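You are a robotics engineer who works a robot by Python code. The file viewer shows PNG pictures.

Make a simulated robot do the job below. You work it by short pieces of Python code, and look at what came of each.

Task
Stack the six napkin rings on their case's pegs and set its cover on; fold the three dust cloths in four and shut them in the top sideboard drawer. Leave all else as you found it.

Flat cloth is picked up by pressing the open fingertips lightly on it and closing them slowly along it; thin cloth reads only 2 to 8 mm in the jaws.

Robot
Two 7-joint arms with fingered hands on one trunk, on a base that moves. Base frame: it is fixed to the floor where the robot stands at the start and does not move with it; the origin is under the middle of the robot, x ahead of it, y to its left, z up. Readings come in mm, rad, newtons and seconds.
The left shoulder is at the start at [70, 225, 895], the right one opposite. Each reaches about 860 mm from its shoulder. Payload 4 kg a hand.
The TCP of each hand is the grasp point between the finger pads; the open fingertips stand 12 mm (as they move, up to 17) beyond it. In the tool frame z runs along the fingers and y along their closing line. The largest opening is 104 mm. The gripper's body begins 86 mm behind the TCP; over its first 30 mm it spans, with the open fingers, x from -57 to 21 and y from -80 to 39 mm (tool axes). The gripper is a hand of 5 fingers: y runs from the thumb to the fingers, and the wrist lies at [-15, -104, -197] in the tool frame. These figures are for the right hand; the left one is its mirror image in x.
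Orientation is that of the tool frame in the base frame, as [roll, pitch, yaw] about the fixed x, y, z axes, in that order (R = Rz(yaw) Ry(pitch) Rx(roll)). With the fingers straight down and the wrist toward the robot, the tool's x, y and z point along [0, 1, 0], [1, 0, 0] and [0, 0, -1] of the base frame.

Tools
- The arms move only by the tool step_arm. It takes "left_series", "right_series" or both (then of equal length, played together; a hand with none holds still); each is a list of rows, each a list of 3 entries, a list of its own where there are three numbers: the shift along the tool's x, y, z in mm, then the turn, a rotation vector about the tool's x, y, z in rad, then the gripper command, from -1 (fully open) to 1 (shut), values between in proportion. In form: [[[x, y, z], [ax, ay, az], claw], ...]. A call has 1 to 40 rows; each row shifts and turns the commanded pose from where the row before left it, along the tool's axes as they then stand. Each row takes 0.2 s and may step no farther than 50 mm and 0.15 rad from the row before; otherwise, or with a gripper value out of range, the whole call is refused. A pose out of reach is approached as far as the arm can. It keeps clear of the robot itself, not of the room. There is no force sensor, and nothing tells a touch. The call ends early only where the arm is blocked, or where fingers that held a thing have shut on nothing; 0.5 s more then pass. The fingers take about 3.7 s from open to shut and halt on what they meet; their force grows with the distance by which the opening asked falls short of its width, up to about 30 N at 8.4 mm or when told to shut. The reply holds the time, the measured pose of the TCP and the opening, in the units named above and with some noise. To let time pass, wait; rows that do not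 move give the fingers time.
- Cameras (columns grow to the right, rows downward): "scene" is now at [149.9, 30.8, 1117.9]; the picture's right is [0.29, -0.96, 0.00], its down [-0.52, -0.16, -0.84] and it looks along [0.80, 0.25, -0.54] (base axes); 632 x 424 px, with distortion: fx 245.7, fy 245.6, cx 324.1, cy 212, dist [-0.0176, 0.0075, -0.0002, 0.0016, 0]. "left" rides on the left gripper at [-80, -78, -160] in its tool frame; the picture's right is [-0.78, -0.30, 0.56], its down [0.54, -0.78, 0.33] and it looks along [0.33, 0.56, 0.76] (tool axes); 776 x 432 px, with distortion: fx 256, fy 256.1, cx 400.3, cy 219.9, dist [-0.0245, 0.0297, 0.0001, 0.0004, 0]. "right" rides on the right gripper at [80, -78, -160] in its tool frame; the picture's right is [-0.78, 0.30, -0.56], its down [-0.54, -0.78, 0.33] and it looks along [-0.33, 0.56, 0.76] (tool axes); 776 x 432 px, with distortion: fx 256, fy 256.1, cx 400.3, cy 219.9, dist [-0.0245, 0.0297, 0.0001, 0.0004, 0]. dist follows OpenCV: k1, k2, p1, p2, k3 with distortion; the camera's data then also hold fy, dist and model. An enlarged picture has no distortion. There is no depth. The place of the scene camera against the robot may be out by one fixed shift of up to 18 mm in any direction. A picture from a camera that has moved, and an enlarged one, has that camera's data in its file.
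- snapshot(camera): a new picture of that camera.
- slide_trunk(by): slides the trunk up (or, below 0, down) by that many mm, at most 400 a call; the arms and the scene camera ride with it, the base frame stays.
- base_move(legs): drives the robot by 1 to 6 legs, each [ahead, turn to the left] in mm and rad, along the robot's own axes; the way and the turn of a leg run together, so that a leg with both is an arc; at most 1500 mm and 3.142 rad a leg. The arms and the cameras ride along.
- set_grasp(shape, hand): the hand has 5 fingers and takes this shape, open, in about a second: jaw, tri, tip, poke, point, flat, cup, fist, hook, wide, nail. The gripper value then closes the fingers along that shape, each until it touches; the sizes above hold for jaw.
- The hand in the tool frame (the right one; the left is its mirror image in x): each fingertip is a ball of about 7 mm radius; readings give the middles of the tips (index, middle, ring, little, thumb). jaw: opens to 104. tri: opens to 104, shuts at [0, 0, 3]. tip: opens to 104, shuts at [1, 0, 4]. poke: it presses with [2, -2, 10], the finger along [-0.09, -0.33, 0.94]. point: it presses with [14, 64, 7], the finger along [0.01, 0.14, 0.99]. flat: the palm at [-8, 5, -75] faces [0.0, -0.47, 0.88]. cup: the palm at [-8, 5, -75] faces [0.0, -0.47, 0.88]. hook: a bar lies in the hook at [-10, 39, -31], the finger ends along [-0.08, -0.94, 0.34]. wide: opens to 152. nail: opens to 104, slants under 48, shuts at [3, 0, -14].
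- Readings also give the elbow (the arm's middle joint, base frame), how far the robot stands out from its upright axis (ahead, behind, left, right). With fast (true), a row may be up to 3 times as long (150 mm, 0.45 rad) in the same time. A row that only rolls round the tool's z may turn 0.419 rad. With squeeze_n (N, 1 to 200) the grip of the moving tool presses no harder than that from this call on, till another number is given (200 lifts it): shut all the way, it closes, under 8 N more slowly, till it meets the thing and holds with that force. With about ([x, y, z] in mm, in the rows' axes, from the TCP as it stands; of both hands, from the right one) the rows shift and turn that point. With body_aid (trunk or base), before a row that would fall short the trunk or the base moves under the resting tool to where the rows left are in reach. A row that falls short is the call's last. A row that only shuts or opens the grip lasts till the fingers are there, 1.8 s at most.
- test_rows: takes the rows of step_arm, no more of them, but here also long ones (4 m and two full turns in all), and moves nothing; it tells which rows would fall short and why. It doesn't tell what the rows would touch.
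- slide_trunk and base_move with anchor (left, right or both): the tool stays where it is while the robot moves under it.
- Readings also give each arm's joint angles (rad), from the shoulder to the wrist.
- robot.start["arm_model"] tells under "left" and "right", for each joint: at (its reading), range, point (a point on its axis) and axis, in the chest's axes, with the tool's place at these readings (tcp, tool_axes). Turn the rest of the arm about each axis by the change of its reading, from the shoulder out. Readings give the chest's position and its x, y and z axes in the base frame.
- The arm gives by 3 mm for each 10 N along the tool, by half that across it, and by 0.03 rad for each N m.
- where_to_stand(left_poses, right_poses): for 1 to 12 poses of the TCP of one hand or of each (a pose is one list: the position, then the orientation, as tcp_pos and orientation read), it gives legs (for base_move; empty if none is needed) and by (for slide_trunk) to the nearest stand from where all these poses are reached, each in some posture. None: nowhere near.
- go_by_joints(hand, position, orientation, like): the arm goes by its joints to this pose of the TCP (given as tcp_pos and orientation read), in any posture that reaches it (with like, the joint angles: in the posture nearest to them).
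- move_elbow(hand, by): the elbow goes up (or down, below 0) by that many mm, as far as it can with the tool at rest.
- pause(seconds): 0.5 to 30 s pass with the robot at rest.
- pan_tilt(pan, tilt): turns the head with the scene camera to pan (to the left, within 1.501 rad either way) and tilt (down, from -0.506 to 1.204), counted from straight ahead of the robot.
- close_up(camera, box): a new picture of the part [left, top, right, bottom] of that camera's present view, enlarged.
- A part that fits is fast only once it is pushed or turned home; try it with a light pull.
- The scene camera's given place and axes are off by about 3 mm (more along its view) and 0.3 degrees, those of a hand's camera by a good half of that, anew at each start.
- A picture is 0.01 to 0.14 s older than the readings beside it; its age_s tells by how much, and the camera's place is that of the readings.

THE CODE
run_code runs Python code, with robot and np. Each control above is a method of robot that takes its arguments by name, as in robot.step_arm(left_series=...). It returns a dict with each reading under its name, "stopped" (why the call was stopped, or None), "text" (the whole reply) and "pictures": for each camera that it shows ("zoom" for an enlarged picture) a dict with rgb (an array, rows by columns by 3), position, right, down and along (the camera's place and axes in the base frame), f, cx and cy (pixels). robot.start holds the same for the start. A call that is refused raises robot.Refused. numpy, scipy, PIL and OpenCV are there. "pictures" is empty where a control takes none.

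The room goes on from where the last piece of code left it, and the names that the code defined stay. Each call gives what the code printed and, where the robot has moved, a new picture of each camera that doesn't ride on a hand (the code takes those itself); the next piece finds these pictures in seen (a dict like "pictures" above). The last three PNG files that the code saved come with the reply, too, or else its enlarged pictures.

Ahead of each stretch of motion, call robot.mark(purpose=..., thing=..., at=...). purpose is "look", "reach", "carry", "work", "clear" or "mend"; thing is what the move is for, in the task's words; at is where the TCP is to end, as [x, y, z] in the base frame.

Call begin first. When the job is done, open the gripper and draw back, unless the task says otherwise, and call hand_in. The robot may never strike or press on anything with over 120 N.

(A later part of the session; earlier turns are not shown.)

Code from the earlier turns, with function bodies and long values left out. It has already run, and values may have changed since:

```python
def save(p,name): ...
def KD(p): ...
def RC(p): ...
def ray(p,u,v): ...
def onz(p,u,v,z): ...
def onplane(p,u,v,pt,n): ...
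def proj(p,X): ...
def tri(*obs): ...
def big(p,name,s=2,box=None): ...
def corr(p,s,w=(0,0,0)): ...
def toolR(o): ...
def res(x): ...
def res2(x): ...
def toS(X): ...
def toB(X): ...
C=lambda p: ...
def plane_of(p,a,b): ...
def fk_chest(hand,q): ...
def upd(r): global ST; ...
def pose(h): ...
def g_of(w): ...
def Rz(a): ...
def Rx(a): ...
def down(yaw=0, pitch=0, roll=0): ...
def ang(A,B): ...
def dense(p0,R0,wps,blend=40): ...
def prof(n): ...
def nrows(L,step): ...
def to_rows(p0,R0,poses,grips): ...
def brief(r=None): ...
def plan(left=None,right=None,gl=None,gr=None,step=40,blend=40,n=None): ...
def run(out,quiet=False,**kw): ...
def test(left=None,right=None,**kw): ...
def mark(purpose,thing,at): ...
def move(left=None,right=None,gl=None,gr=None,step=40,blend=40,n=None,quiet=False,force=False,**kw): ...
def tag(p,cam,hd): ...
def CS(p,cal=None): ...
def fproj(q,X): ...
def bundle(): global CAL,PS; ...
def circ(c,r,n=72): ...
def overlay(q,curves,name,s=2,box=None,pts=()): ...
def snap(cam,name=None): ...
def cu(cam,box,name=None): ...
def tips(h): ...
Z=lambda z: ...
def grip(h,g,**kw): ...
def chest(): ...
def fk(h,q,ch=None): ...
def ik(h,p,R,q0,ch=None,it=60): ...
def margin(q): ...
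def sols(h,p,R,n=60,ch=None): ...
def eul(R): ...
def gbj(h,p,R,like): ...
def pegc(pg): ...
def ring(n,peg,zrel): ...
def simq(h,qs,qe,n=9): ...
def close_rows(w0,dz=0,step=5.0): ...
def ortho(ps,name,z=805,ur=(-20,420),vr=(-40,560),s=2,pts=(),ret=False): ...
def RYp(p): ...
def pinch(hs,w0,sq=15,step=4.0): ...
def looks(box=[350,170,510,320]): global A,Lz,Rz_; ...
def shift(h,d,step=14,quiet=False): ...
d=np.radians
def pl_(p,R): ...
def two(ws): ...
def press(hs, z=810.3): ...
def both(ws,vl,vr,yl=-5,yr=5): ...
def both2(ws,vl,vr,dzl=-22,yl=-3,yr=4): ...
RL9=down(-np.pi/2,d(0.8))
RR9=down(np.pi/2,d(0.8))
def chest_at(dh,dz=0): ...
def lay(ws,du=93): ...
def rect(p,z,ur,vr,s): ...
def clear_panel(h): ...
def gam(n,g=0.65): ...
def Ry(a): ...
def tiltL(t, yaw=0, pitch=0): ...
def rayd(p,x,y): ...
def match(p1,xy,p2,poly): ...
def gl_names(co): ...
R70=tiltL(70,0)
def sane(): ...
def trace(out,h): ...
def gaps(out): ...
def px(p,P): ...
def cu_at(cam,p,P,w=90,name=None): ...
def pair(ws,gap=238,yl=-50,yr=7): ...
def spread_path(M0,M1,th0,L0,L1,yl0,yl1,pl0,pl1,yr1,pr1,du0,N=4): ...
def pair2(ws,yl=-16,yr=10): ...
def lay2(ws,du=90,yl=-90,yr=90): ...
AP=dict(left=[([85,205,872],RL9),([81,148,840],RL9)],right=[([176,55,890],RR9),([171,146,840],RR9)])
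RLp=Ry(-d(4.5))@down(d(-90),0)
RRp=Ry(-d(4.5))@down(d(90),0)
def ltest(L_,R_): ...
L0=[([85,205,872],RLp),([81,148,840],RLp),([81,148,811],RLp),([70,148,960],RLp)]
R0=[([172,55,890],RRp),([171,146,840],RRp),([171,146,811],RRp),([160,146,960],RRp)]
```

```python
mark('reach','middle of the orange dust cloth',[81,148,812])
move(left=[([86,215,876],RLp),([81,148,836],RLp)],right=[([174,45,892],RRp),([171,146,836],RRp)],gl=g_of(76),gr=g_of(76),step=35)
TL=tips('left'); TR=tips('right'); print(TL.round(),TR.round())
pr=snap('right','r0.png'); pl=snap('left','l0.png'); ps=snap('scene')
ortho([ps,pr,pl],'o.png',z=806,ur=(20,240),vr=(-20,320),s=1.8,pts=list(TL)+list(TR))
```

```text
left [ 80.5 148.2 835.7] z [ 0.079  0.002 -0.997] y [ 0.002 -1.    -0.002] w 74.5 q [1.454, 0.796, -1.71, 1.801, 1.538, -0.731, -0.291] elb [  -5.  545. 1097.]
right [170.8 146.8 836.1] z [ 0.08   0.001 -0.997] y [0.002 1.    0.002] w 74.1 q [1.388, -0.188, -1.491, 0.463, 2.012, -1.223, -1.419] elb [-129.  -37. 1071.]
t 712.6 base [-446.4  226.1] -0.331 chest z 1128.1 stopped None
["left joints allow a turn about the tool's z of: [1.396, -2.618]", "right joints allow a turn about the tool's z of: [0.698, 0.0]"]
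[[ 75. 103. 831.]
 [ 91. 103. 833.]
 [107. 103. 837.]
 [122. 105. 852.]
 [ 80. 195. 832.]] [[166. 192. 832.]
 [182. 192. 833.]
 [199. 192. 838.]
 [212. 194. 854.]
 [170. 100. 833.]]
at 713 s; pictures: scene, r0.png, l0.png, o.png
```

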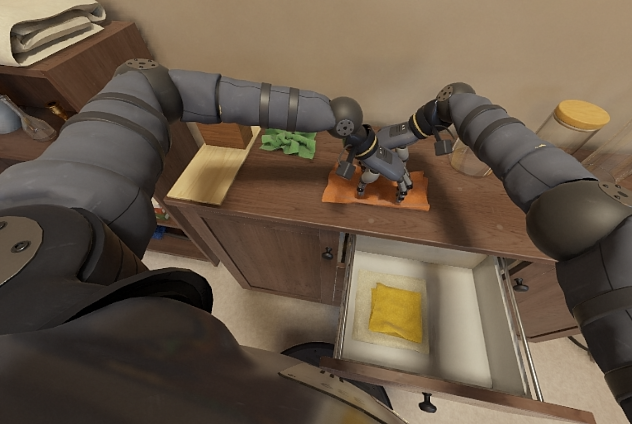

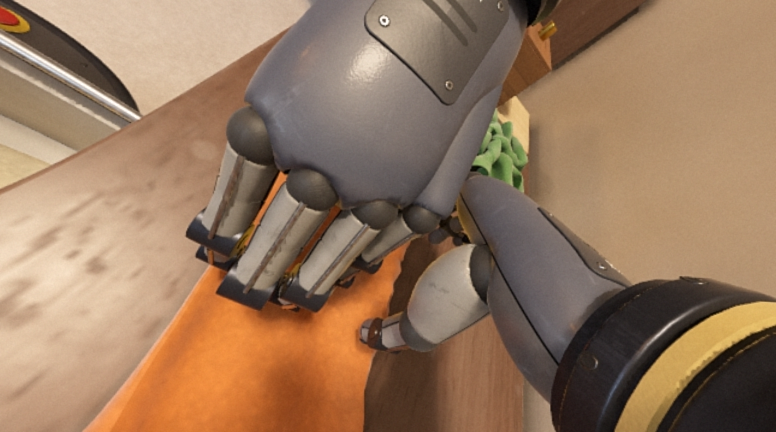

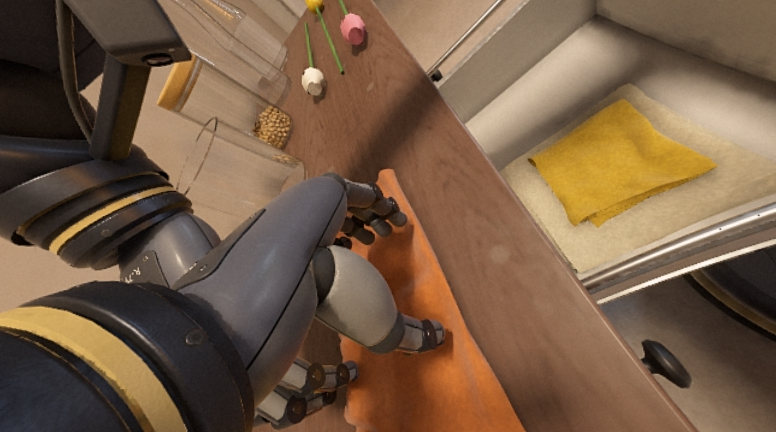

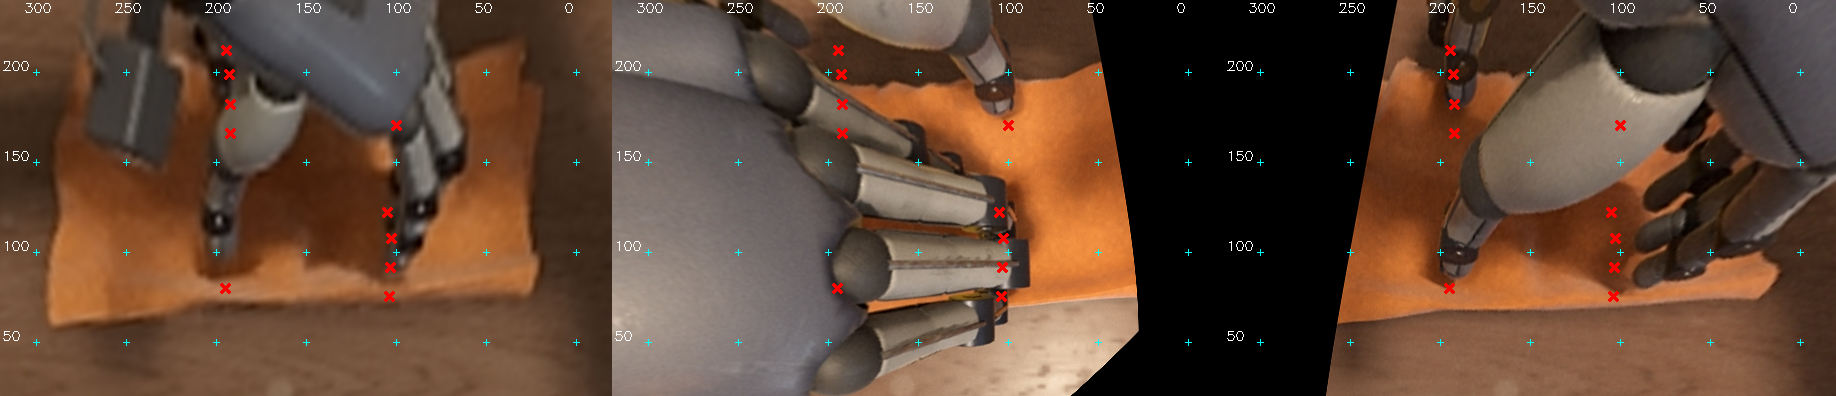

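```python
move(left=[([82.5,148,811.5],RLp)],right=[([172,146.5,811.5],RRp)],step=12,quiet=True)
pinch(['left','right'],76,16)
mark('work','orange dust cloth',[66,147,965])
move(left=[([80,148,880],RLp),([66,147,965],RL9)],right=[([170,146,880],RRp),([156,146,965],RR9)],step=25)
pr=snap('right','r0.png'); pl=snap('left','l0.png'); ps=snap('scene')
zs=cu_at('scene',ps,[110,147,900],150,'s1.png'); gam('s1.png',0.7)
```

```text
left [ 82.8 147.8 813.2] w 14.8 [[-6.2, 12.1, 2.4], [11.2, 13.7, 3.5], [28.0, 12.4, -1.0], [41.9, 12.4, -11.5], [-0.8, -3.1, -1.3]]
right [172.  146.2 812.5] w 12.9 [[5.6, 12.4, 3.2], [-10.7, 12.3, 1.9], [-28.1, 9.9, -0.1], [-42.7, 12.5, -12.0], [-0.1, -2.8, 0.1]]
left [ 66.4 146.8 963.8] z [-0.003 -0.009 -1.   ] y [-0.002 -1.     0.009] w 9.1 q [1.644, 0.817, -1.566, 1.831, 1.803, -0.979, -0.274] elb [  -7.  550. 1146.]
right [156.7 146.4 964. ] z [-0.004  0.011 -1.   ] y [-0.001  1.     0.011] w 9.5 q [1.587, -0.164, -1.419, 0.524, 2.066, -1.435, -1.237] elb [-125.  -47. 1136.]
t 725.0 base [-446.4  226.1] -0.331 chest z 1127.9 stopped None
["left joints allow a turn about the tool's z of: [1.396, -2.618]", "right joints allow a turn about the tool's z of: [1.745, 0.0]"]
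at 727 s; pictures: scene, r0.png, l0.png, s1.png
```

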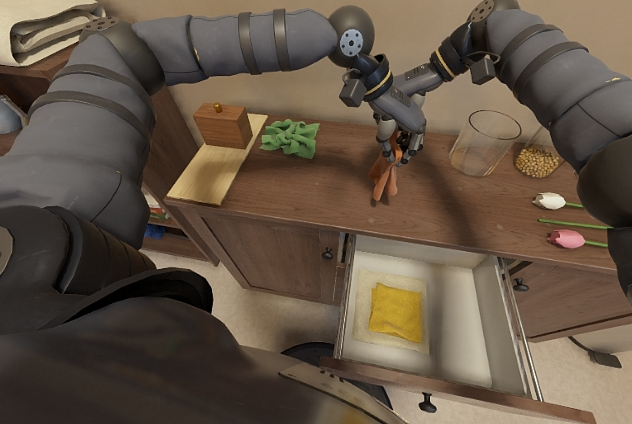

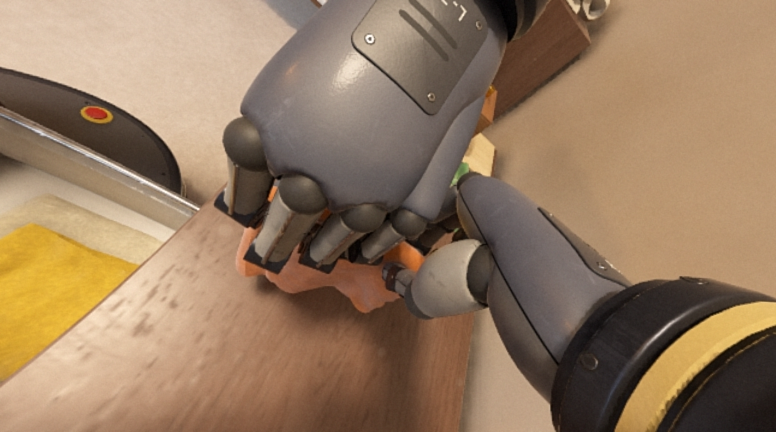

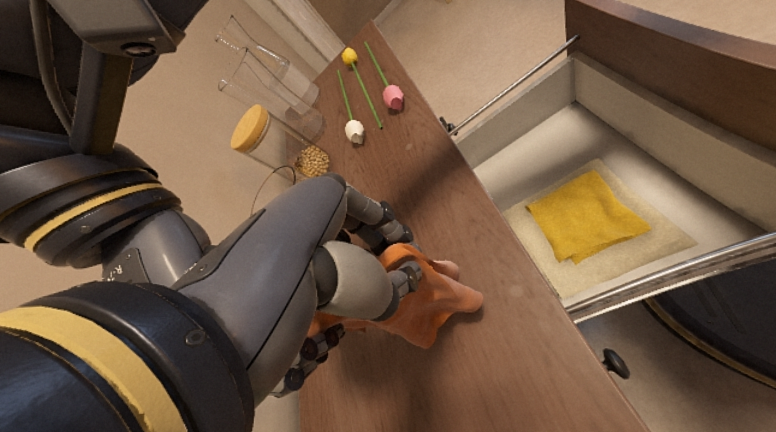

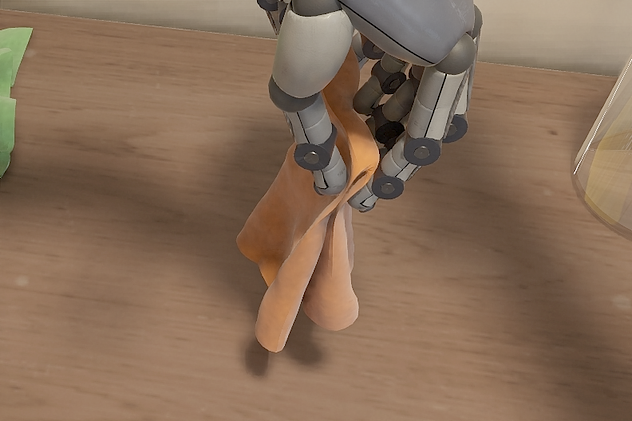

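```python
un=-167
LY=lay2([(-50,30,962,8),(un+10,-105,938,20),(un,-132,850,27),(un,-134,735,30)],yl=-100,yr=85)
test(**LY); gaps(plan(**LY))
mark('carry','orange dust cloth',[un,-134,735])
move(**LY,step=32)
print(clear_panel('left'),clear_panel('right'))
pr=snap('right','r0.png'); pl=snap('left','l0.png'); ps=snap('scene')
zs=cu_at('scene',ps,[-120,-130,650],150,'s1.png'); gam('s1.png',0.7)
```

```text
16 every row is in reach
left fingertips at the last pose, as now bent (base frame): [[537.0, -29.0, 737.0], [553.0, -21.0, 740.0], [565.0, -9.0, 741.0], [575.0, 1.0, 754.0], [535.0, -13.0, 733.0]]
right fingertips at the last pose, as now bent (base frame): [[603.0, 41.0, 727.0], [618.0, 49.0, 728.0], [633.0, 56.0, 734.0], [640.0, 70.0, 743.0], [613.0, 33.0, 737.0]]
tcp gap [90. 90. 90. 91. 91. 91. 90. 90. 90. 90. 90. 90. 90. 90. 90. 90.]
cam gap [183. 182. 181. 179. 177. 177. 177. 177. 177. 177. 177. 177. 177. 177. 177. 177.]
left [-166.9 -134.5  735.2] z [ 0.004 -0.504 -0.864] y [-0.18  -0.85   0.495] w 9.1 q [0.885, 0.112, -1.67, 1.55, 0.291, -0.297, 0.539] elb [-61. 347. 918.]
right [ -77.  -136.8  735.6] z [-0.002 -0.501 -0.865] y [ 0.085  0.862 -0.5  ] w 8.7 q [1.377, 0.803, -1.847, 1.778, 1.405, -1.084, -0.819] elb [-301. -301. 1076.]
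t 731.1 base [-446.4  226.1] -0.331 chest z 1128.2 stopped None
["left joints allow a turn about the tool's z of: [1.222, -0.873]", "right joints allow a turn about the tool's z of: [1.571, -2.793]"]
(np.float64(164.4), array([-134.,   51.,  855.]), array([-61., 347., 918.])) (np.float64(260.3), array([ -71., -130.,  959.]), array([-302., -301., 1076.]))
at 732 s; pictures: scene, r0.png, l0.png, s1.png
```

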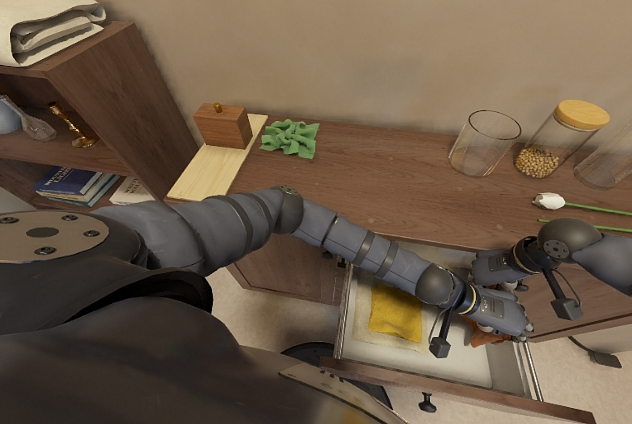

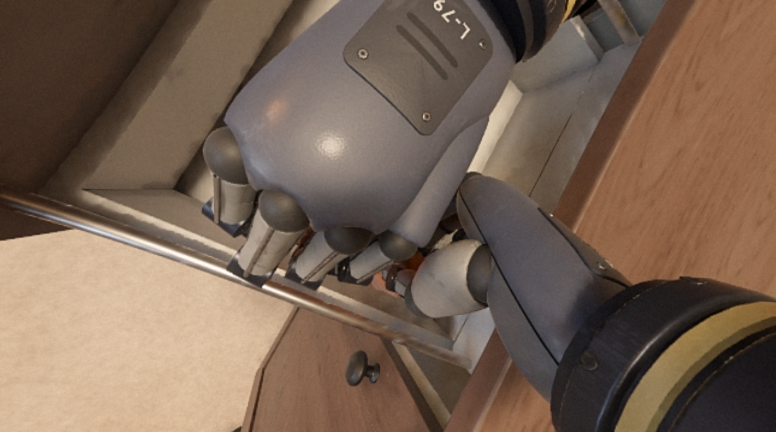

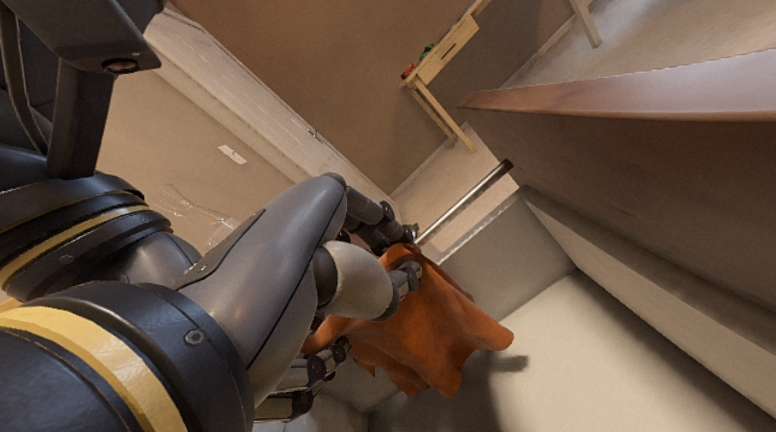

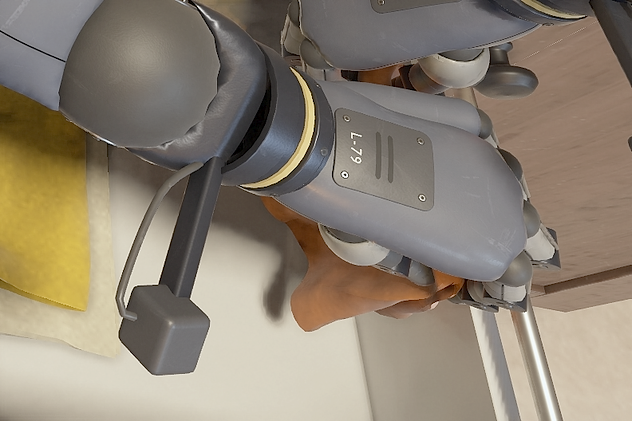

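```python
zl5=cu('left',[320,270,560,420],'l1.png'); gam('l1.png',0.6)
print('M',match(zs,(305,328),pl,[(480,350),(500,350),(514,342),(510,330)]))
print('wave',match(zs,(265,200),pl,[(432,387),(448,397),(460,387),(462,365)]))
print('M2',match(zs,(395,317),pl,[(440,265),(470,293),(475,302)]))
q=CS(pl)
for xy in [(410,397),(372,376),(352,356)]:
    o_,dd=ray(q,*xy); print(xy,[(o_+dd*(uu-o_[0])/dd[0]).round() for uu in (-100,-75,-50)])
```

```text
M (array([-172.7, -146.7,  585.6]), 0.0, array([514., 342.]))
wave (array([-127.9,  -88.8,  676.7]), 0.0, array([432., 387.]))
M2 (array([-190.4, -116.8,  730.6]), 0.0, array([440., 265.]))
(410, 397) [array([-100.,  -99.,  668.]), array([ -75., -122.,  637.]), array([ -50., -146.,  607.])]
(372, 376) [array([-100.,  -99.,  708.]), array([ -75., -122.,  685.]), array([ -50., -145.,  662.])]
(352, 356) [array([-100., -105.,  727.]), array([ -75., -130.,  708.]), array([ -50., -154.,  689.])]
at 732 s; pictures: l1.png
```

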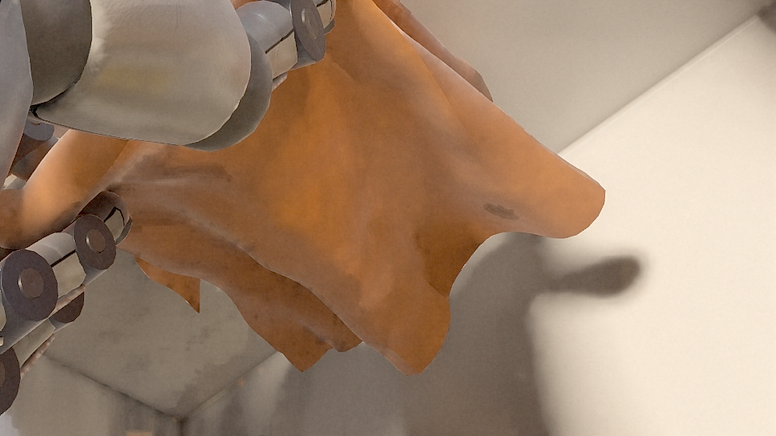

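```python
LY=lay2([(un,-141,712,30),(un,-139,695,30),(un,-104,681,30),(un,-80,660,29)],yl=-100,yr=85)
mark('carry','orange dust cloth',[un,-42,600])
move(**LY,step=16,blend=15)
pl=snap('left','l0.png'); ps=snap('scene')
zl5=cu('left',[300,230,560,420],'l1.png'); gam('l1.png',0.6)
zs=cu_at('scene',ps,[-120,-120,610],150,'s1.png'); gam('s1.png',0.7)
```

```text
left [-167.2  -80.3  660. ] z [-0.004 -0.484 -0.875] y [-0.165 -0.863  0.478] w 9.1 q [0.726, 0.222, -1.663, 1.51, 0.201, -0.178, 0.482] elb [-86. 394. 882.]
right [-76.2 -82.1 659.9] z [-0.    -0.49  -0.872] y [ 0.09   0.868 -0.488] w 8.7 q [1.234, 0.639, -1.89, 1.674, 1.271, -0.967, -0.689] elb [-268. -268. 1030.]
t 734.4 base [-446.4  226.1] -0.331 chest z 1127.4 stopped None
["left joints allow a turn about the tool's z of: [1.222, -1.047]", "right joints allow a turn about the tool's z of: [1.571, -2.793]"]
at 735 s; pictures: scene, l0.png, l1.png, s1.png
```

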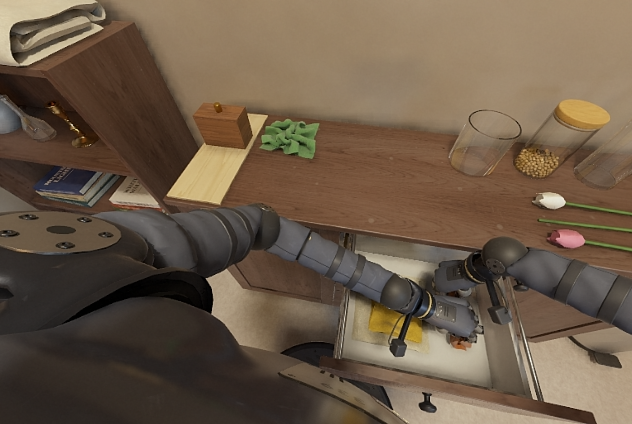

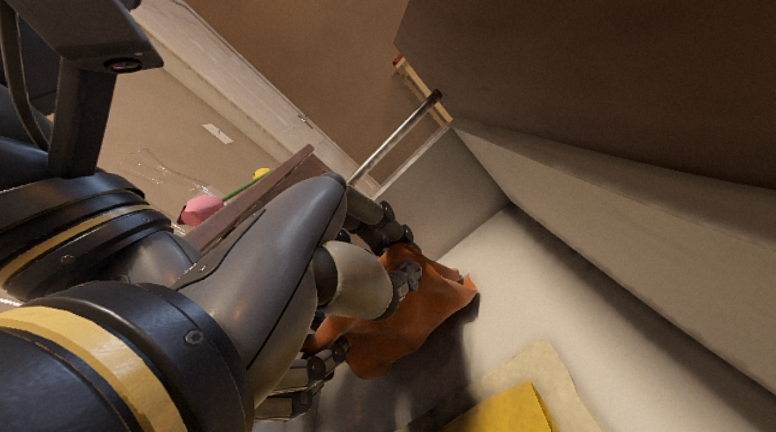

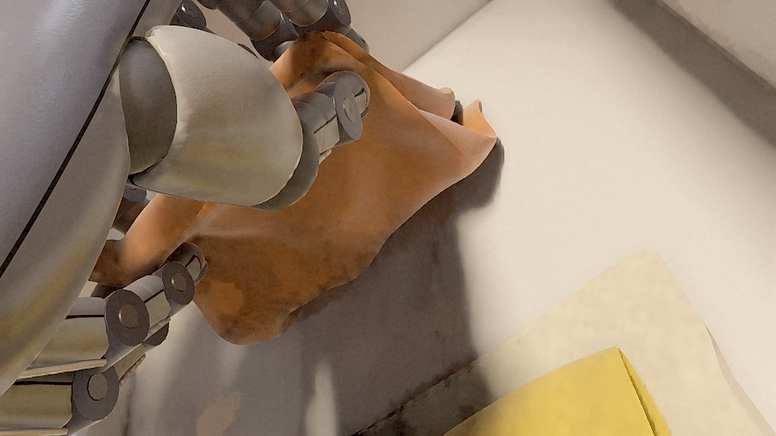

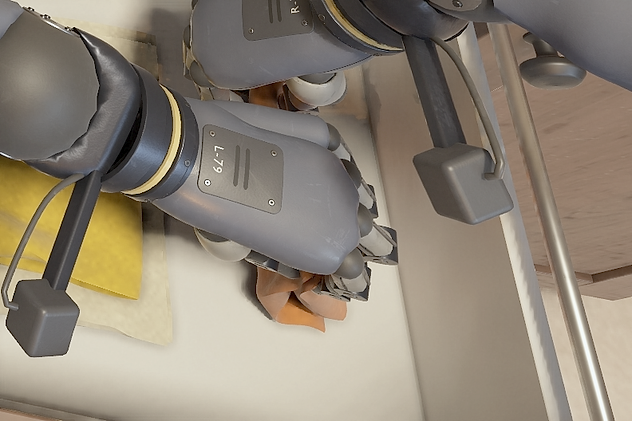

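```python
print('M',tri((CS(zs),325,331),(CS(zl5),480,101)))
for n_,p_,xy,zz in [('M s',zs,(325,331),579),('M l',zl5,(480,101),579),('M2 s',zs,(345,315),590),('M2 l',zl5,(452,92),590),('knee s',zs,(275,320),583),('knee l',zl5,(497,140),583),('far knee',zl5,(245,343),580),('mid',zl5,(370,262),580)]:
    o_,dd=ray(CS(p_),*xy); print(n_,(o_+dd*(zz-o_[2])/dd[2]).round())
```

```text
M (array([-182.904, -133.634,  571.177]), [1.3, 1.3])
M s [-183. -130.  579.]
M l [-186. -125.  579.]
M2 s [-174. -138.  590.]
M2 l [-180. -127.  590.]
knee s [-183.  -98.  583.]
knee l [-186.  -97.  583.]
far knee [-39. -93. 580.]
mid [-113.  -88.  580.]
at 735 s; pictures: none, as the robot has not moved
```

```python
LY=lay2([(un,-58,640,27),(un,-39,622,23),(un,-26,612,20)],yl=-100,yr=85)
move(**LY,step=14,blend=15)
print(clear_panel('left'))
pl=snap('left','l0.png'); ps=snap('scene')
zl5=cu('left',[300,200,560,420],'l1.png'); gam('l1.png',0.6)
zs=cu_at('scene',ps,[-120,-70,600],150,'s1.png'); gam('s1.png',0.7)
```

```text
left [-167.   -25.9  611.8] z [ 0.001 -0.341 -0.94 ] y [-0.175 -0.926  0.335] w 9.1 q [0.761, 0.284, -1.777, 1.529, 0.255, -0.234, 0.482] elb [-75. 412. 891.]
right [-77.6 -27.6 612.4] z [ 0.005 -0.34  -0.94 ] y [ 0.084  0.937 -0.339] w 8.7 q [1.098, 0.565, -1.848, 1.559, 1.339, -0.82, -0.789] elb [-265. -246.  991.]
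t 736.4 base [-446.4  226.1] -0.331 chest z 1127.4 stopped None
["left joints allow a turn about the tool's z of: [1.222, -1.396]", "right joints allow a turn about the tool's z of: [1.571, -2.618]"]
(np.float64(139.6), array([-134.,  135.,  763.]), array([-76., 412., 891.]))
at 736 s; pictures: scene, l0.png, l1.png, s1.png
```

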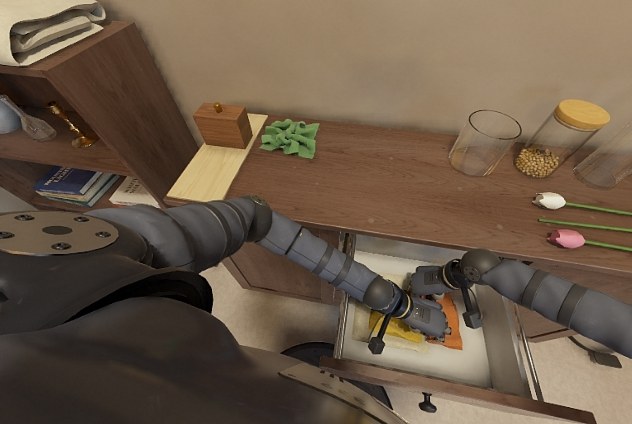

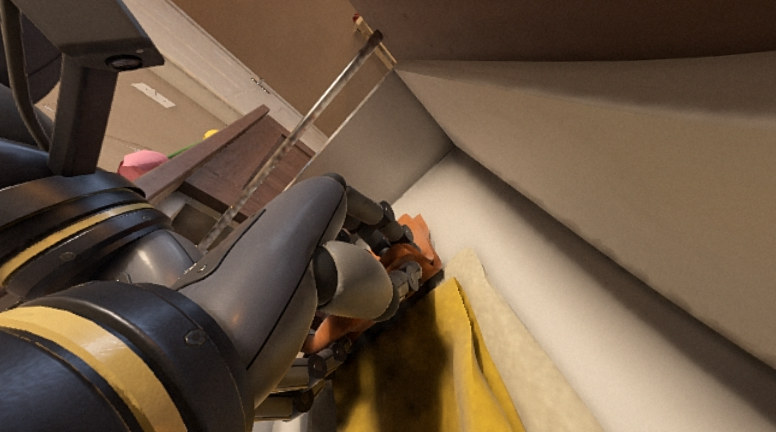

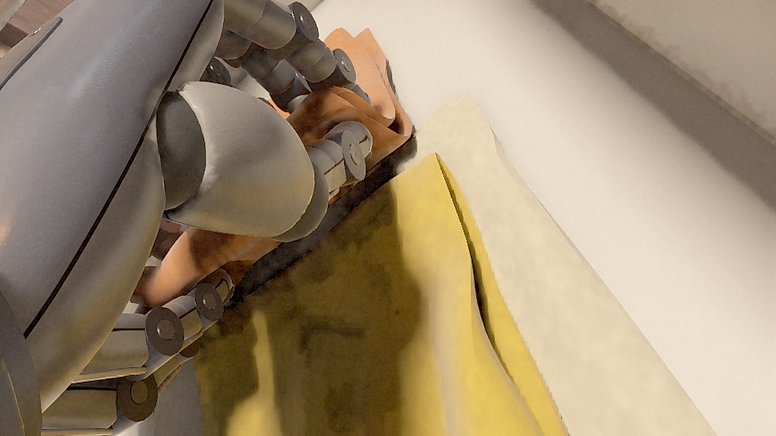

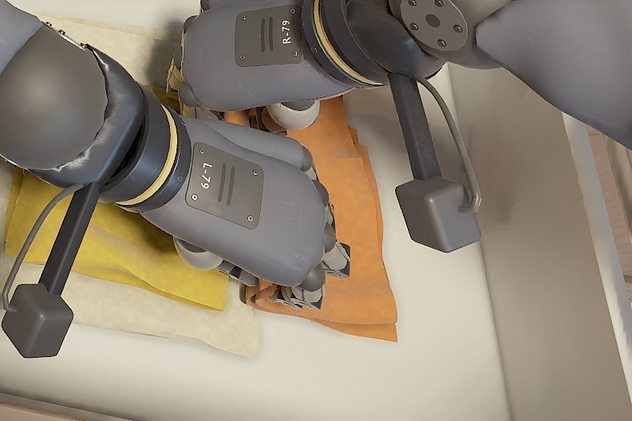

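```python
mark('clear','orange dust cloth',[un,10,720])
move(**lay2([(un,-21,613,20)],yl=-100,yr=85),gl=g_of(28),gr=g_of(28),n=6,quiet=True)
move(**lay2([(un,-4,638,18),(un,10,670,12),(un,14,740,4)],yl=-100,yr=85),step=18,blend=15)
pl=snap('left','l0.png'); ps=snap('scene'); pr=snap('right','r0.png')
ortho([ps,pl],'o.png',z=583,ur=(-250,10),vr=(-200,200),s=2)
```

```text
left [-167.    14.2  740.1] z [-0.001 -0.074 -0.997] y [-0.17  -0.983  0.074] w 26.2 q [1.199, 0.318, -1.871, 1.969, 0.696, -0.7, 0.555] elb [   0.  398. 1007.]
right [-76.9  11.5 740.5] z [ 0.004 -0.065 -0.998] y [ 0.082  0.995 -0.065] w 27.0 q [1.199, 0.723, -1.669, 1.799, 1.665, -0.885, -0.899] elb [-290. -282. 1032.]
t 741.1 base [-446.4  226.1] -0.331 chest z 1128.3 stopped None
["left joints allow a turn about the tool's z of: [0.349, -1.745]", "right joints allow a turn about the tool's z of: [1.571, -2.618]"]
at 741 s; pictures: scene, l0.png, r0.png, o.png
```

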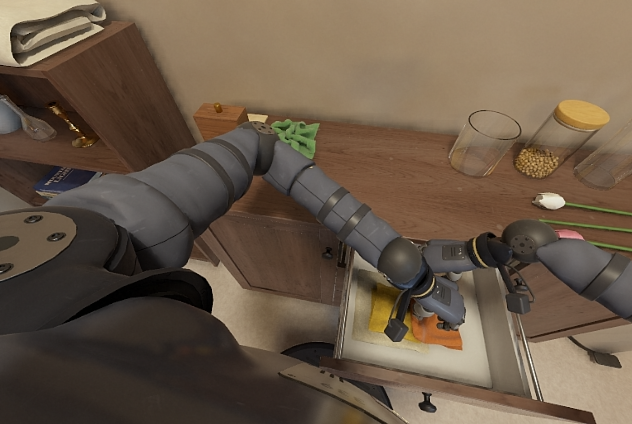

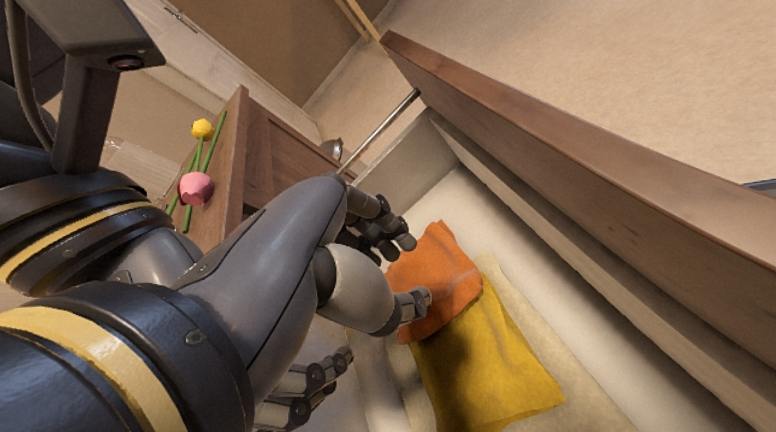

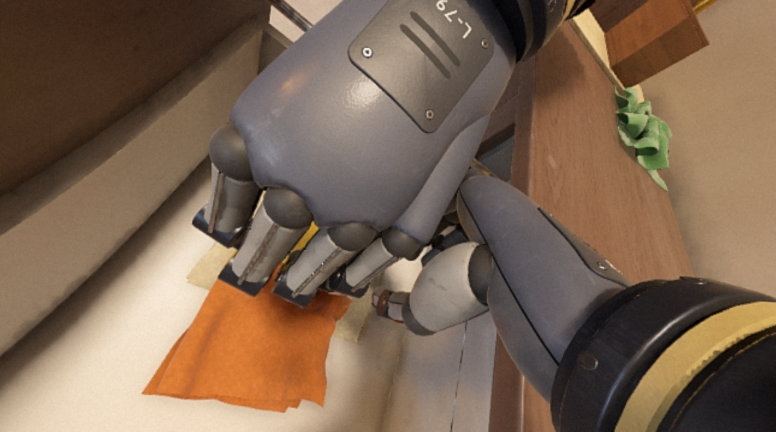

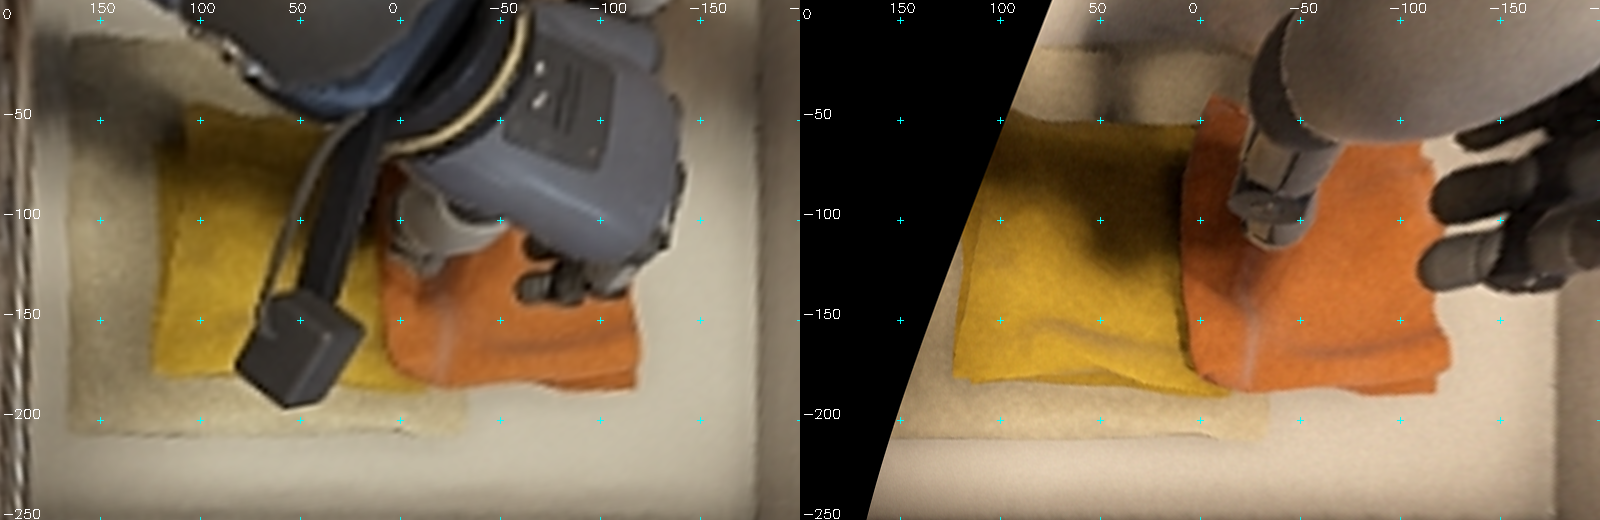

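```python
WL=[([-165,50,830],tiltL(0,-98)),([-60,170,905],down(d(-70),d(5))),([190,335,900],down(d(-25),d(8)))]
WR=[([-75,-25,835],tiltL(0,85)),([-30,-80,950],tiltL(25,50)),([60,-110,1020],tiltL(66,3))]
test(left=WL,right=WR)
mark('reach','green dust cloth',[215,345,815])
move(left=WL,right=WR,gr=g_of(24),step=40)
pl=snap('left','l0.png'); ps=snap('scene')
zo=cu('scene',[355,265,495,359],'s2.png')
zs=cu('scene',[250,108,330,162],'s1.png'); gam('s1.png',0.8)
```

```text
20 every row is in reach
left fingertips at the last pose, as now bent (base frame): [[581.0, 573.0, 900.0], [578.0, 589.0, 900.0], [575.0, 606.0, 904.0], [572.0, 620.0, 916.0], [538.0, 571.0, 895.0]]
right fingertips at the last pose, as now bent (base frame): [[721.0, 154.0, 1025.0], [726.0, 149.0, 1009.0], [734.0, 142.0, 995.0], [746.0, 129.0, 987.0], [689.0, 126.0, 1018.0]]
left [190.9 333.4 901.7] z [ 0.126 -0.063 -0.99 ] y [ 0.895 -0.422  0.141] w 26.2 q [1.513, 1.241, -1.649, 1.965, 0.93, -0.857, 0.867] elb [ -88.  662. 1119.]
right [  60.  -110.3 1019.8] z [ 0.004  0.912 -0.409] y [0.999 0.018 0.049] w 24.7 q [1.281, 0.97, -1.283, 1.471, 2.519, -0.805, 0.047] elb [-354. -323. 1076.]
t 745.6 base [-446.4  226.1] -0.331 chest z 1128.1 stopped None
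["left joints allow a turn about the tool's z of: [3.316, -2.443]", "right joints allow a turn about the tool's z of: [2.269, -1.571]"]
at 746 s; pictures: scene, l0.png, s2.png, s1.png
```

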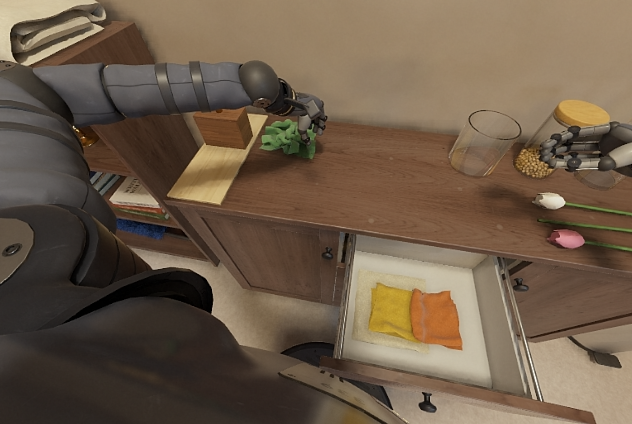

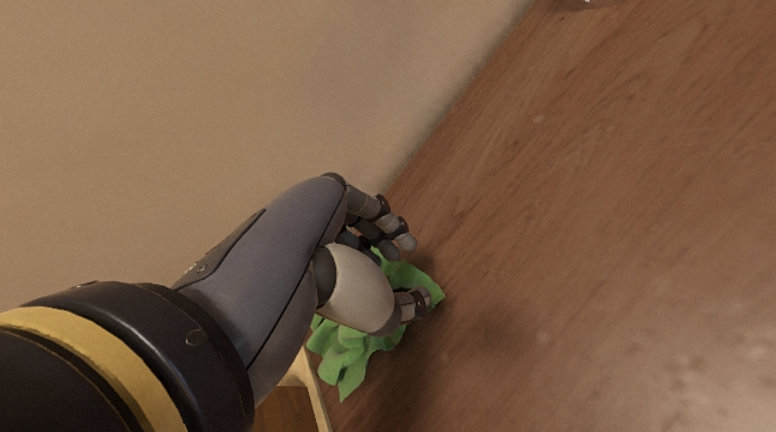

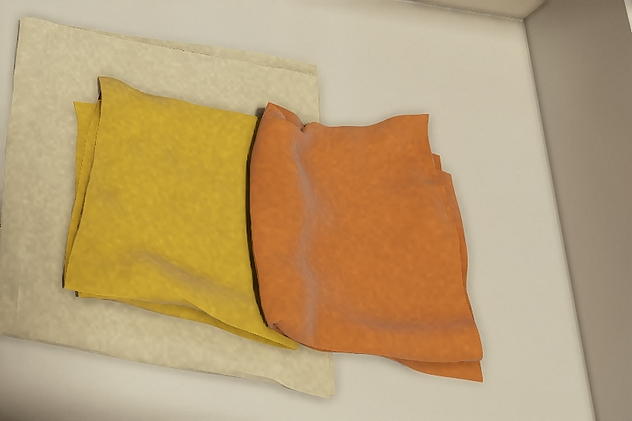

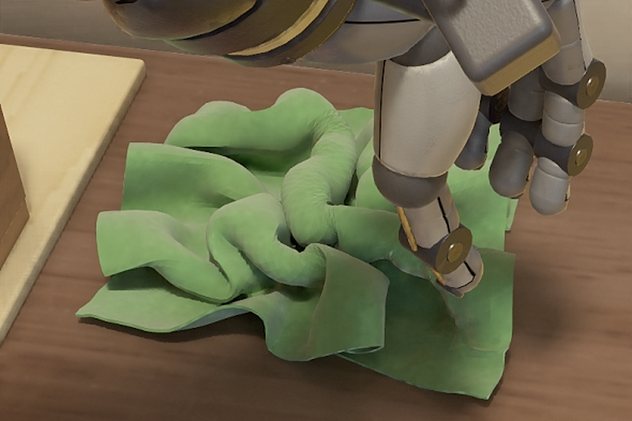

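```python
pr=snap('right')
zr5=cu_at('right',pr,[250,390,812],60,'r1.png'); gam('r1.png',0.8)
zl5=cu('left',[330,235,480,360],'l1.png'); gam('l1.png',0.7)
zs=cu('scene',[285,132,330,162],'s1.png'); gam('s1.png',0.8)
```

```text
at 746 s; pictures: r1.png, l1.png, s1.png
```

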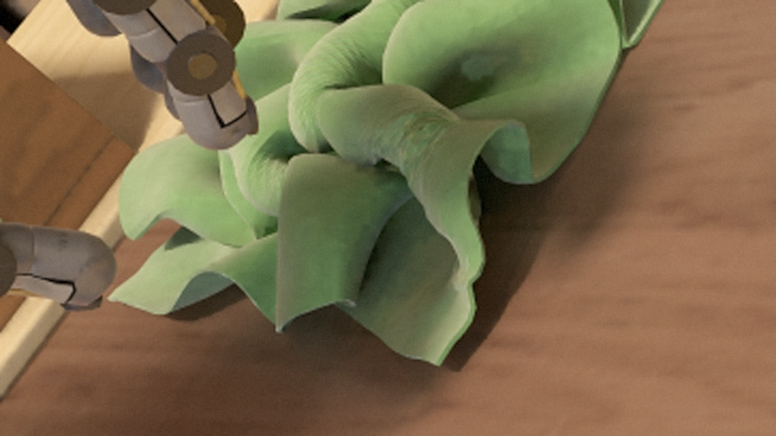

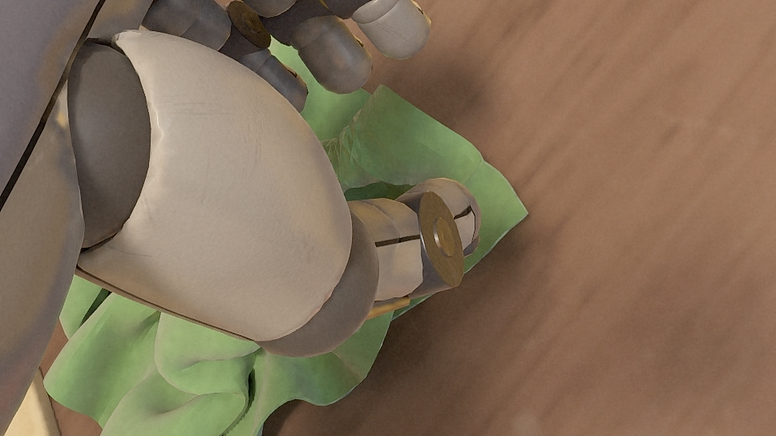

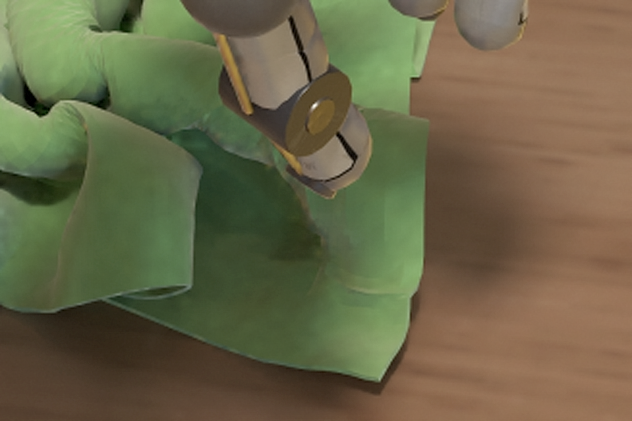

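```python
print('FR',tri((CS(zs),380,381),(CS(zl5),528,214),(CS(zr5),438,366)))
print('top',tri((CS(zs),428,120),(CS(zl5),382,85),(CS(zr5),518,122)))
E=[(438,366),(473,320),(474,280),(483,262),(472,180),(495,130),(518,122)]
for xy in [(508,182),(485,160),(465,138),(425,115)]:
    print(xy,match(zl5,xy,zr5,E),match(zl5,xy,zs,[(380,381),(405,340),(412,298),(423,270),(428,120)]))
for xy in [(500,243),(470,272),(400,315)]:
    print('front',xy,match(zl5,xy,zs,[(380,381),(290,367),(200,340),(105,298)]))
print('FL',tri((CS(pl),341,402),(CS(zr5),110,299)))
```

```text
FR (array([209.041, 345.525, 805.391]), [1.5, 1.8, 1.1])
top (array([271.246, 346.662, 823.332]), [1.9, 2.1, 0.7])
(508, 182) (array([218.1, 341.1, 807.5]), 0.1, array([461., 335.])) (array([196.8, 336. , 842.1]), 0.0, array([415., 291.]))
(485, 160) (array([227.4, 340.7, 810.9]), 0.0, array([474., 295.])) (array([201.1, 334.8, 850.3]), 0.0, array([424., 245.]))
(465, 138) (array([235.4, 339.5, 815.1]), 0.0, array([483., 259.])) (array([172. , 326.7, 904. ]), 0.3, array([428., 120.]))
(425, 115) (array([246.2, 341.7, 824.4]), 0.0, array([475., 200.])) (array([202.6, 333.1, 879.5]), 0.4, array([428., 120.]))
front (500, 243) (array([207.4, 356. , 807.8]), 0.1, array([335., 374.]))
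front (470, 272) (array([210.3, 369. , 806.2]), 0.1, array([279., 364.]))
front (400, 315) (array([223.1, 396.9, 801.4]), 0.2, array([164., 324.]))
FL (array([230.142, 513.233, 804.096]), [1.1, 1.1])
at 746 s; pictures: none, as the robot has not moved
```

```python
Rq=down(d(-15),d(3))
test(left=[([250,356,860],Rq),([258,359,819],Rq)])
mark('reach','green dust cloth',[258,359,819])
move(left=[([250,356,862],Rq),([258,359,819],Rq)],gl=g_of(42),step=25,quiet=True)
pinch(['left'],42,sq=16,step=5)
mark('carry','green dust cloth',[55,165,1225])
move(left=[([255,357,880],Rq)],step=22)
pl=snap('left','l0.png')
```

```text
5 every row is in reach
left fingertips at the last pose, as now bent (base frame): [[621.0, 637.0, 816.0], [615.0, 653.0, 816.0], [609.0, 669.0, 820.0], [605.0, 682.0, 832.0], [578.0, 628.0, 815.0]]
left [258.2 359.5 818.5] w 14.4 [[-6.5, 13.5, 3.1], [11.0, 11.2, 1.4], [29.0, 11.2, -0.6], [42.3, 13.4, -12.2], [-1.4, -1.5, -2.3]]
left [254.7 356.9 880.4] z [ 0.052 -0.012 -0.999] y [ 0.963 -0.264  0.054] w 7.2 q [1.511, 1.107, -1.662, 1.676, 1.018, -0.906, 0.848] elb [ -58.  630. 1116.]
right [  60.  -110.3 1019.6] z [ 0.002  0.912 -0.411] y [0.999 0.02  0.049] w 24.7 q [1.283, 0.972, -1.283, 1.471, 2.517, -0.805, 0.047] elb [-354. -323. 1075.]
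t 751.1 base [-446.4  226.1] -0.331 chest z 1127.3 stopped None
["left joints allow a turn about the tool's z of: [2.094, -2.618]"]
at 751 s; pictures: scene, l0.png
```

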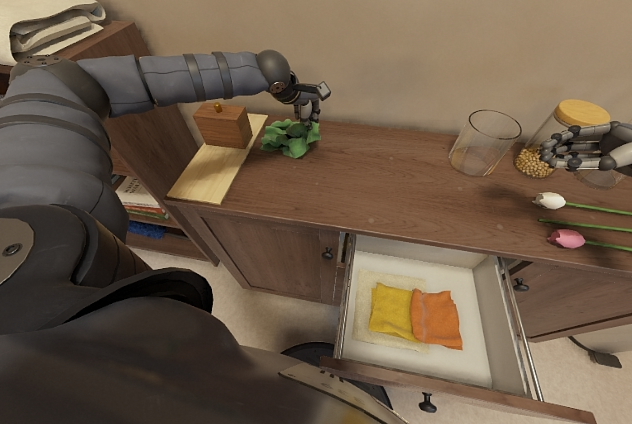

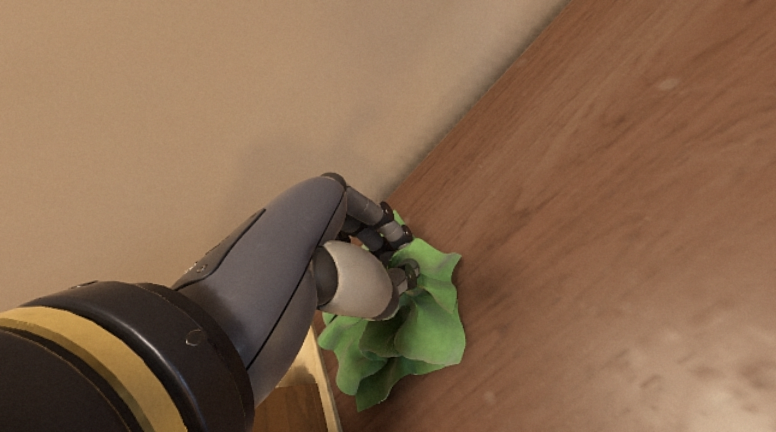

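```python
W=[([215,310,1060],down(d(-22),d(16))),([60,170,1210],down(d(-35),d(30)))]
move(left=W,step=40)
pr=snap('right','r0.png'); pl=snap('left'); ps=snap('scene')
zs=cu('scene',[270,0,560,194],'s1.png'); gam('s1.png',0.8)
zr=cu('right',[0,110,400,335],'r1.png'); gam('r1.png',0.8)
save(pl,'l0.png')
```

```text
left [  61.  169. 1210.] z [ 0.411 -0.285 -0.866] y [ 0.712 -0.493  0.5  ] w 6.5 q [2.033, 0.892, -1.325, 2.211, 1.126, -1.333, 1.147] elb [ -42.  581. 1232.]
right [  60.  -110.3 1019.7] z [ 0.002  0.912 -0.411] y [0.999 0.02  0.049] w 24.7 q [1.281, 0.972, -1.283, 1.471, 2.519, -0.805, 0.045] elb [-354. -323. 1076.]
t 754.3 base [-446.4  226.1] -0.331 chest z 1128.1 stopped None
["left joints allow a turn about the tool's z of: [3.84, -2.618]"]
at 758 s; pictures: scene, s1.png, r1.png, l0.png
```

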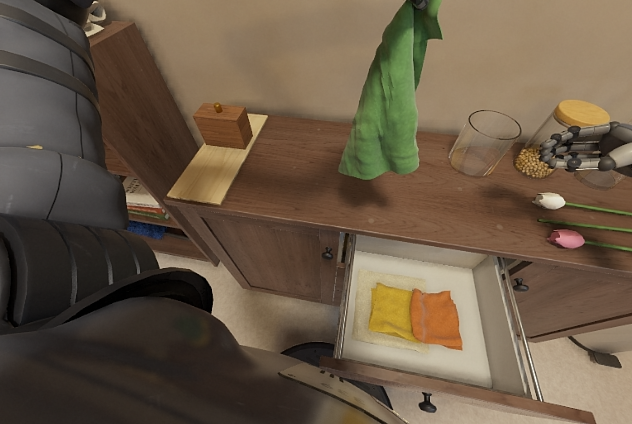

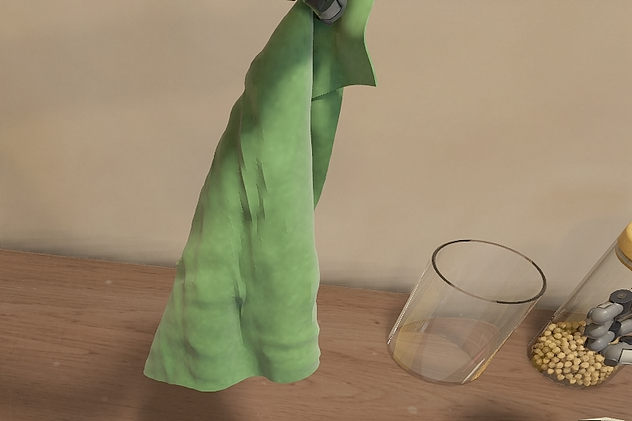

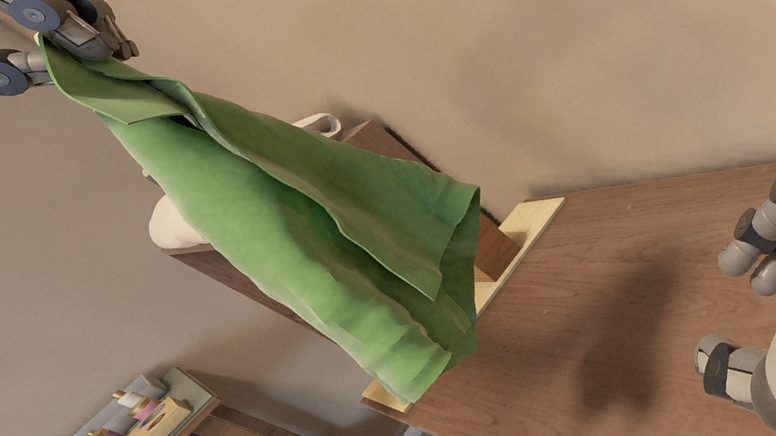

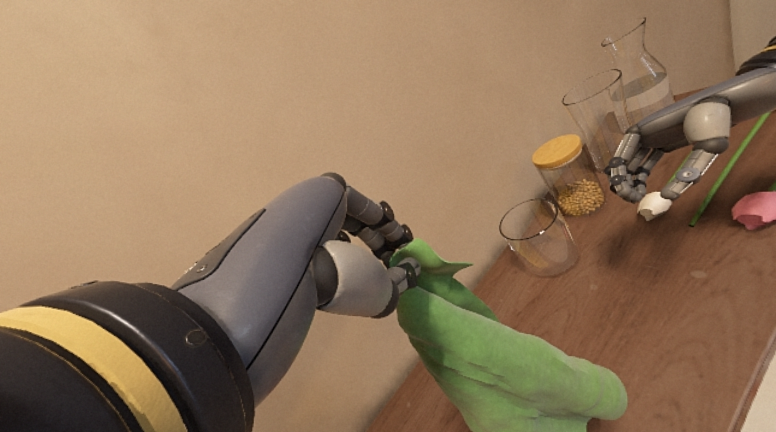

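```python
zrA=zr; zsA=zs
q=CS(zrA)
for n_,xy in [('BR',(434,299)),('edge',(340,230)),('bottom',(450,235)),('fold',(480,187))]:
    o_,dd=ray(q,*xy); print(n_,[(o_+dd*(vv-o_[1])/dd[1]).round() for vv in (130,160,190,220)])
print('FR',tri((CS(zs),376,86),(CS(zr),128,122),(CS(pl),472,265)))
for xy in [(335,130),(325,170),(316,203)]:
    print(match(zs,xy,zr,[(190,92),(205,125),(250,160),(320,203),(340,232),(434,299)]))
```

```text
BR [array([  54.,  130., 1023.]), array([  61.,  160., 1011.]), array([  67.,  190., 1000.]), array([ 74., 220., 989.])]
edge [array([  57.,  130., 1089.]), array([  64.,  160., 1084.]), array([  70.,  190., 1078.]), array([  77.,  220., 1073.])]
bottom [array([  93.,  130., 1042.]), array([ 102.,  160., 1032.]), array([ 112.,  190., 1023.]), array([ 122.,  220., 1013.])]
fold [array([ 132.,  130., 1048.]), array([ 145.,  160., 1039.]), array([ 158.,  190., 1030.]), array([ 171.,  220., 1021.])]
FR (array([  44.931,  136.092, 1179.951]), [0.8, 1.2, 1.7])
(array([  65.3,  147.8, 1148.2]), 0.2, array([237., 150.]))
(array([  65.6,  146.3, 1123.4]), 0.2, array([285., 182.]))
(array([  65.3,  145.5, 1101. ]), 0.1, array([323., 208.]))
at 758 s; pictures: none, as the robot has not moved
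```

```python
mark('reach','corner of the green dust cloth',[70,150,1020])
move(left=[([62,170,1212],down(d(5),d(30)))],right=[([62,-20,1035],R70)],step=35)
prA=snap('right','r0.png'); pl=snap('left'); ps=snap('scene')
zs=cu('scene',[300,40,500,194],'s1.png'); gam('s1.png',0.8)
zrA=cu_at('right',prA,[60,160,1030],240,'r1.png'); gam('r1.png',0.8)
```

```text
left [  62.3  170.  1212.3] z [ 0.5    0.041 -0.865] y [0.862 0.071 0.502] w 6.5 q [2.354, 0.485, -1.679, 2.059, 1.178, -1.862, 1.782] elb [ -60.  472. 1339.]
right [  62.6  -19.6 1035. ] z [-0.005  0.941 -0.339] y [ 1.     0.003 -0.007] w 24.7 q [1.34, 0.911, -1.372, 1.67, 2.417, -0.572, 0.316] elb [-333. -316. 1082.]
t 760.3 base [-446.4  226.1] -0.331 chest z 1128.1 stopped None
["left joints allow a turn about the tool's z of: [4.363, -1.745]", "right joints allow a turn about the tool's z of: [2.443, -1.92]"]
at 763 s; pictures: scene, r0.png, s1.png, r1.png
```

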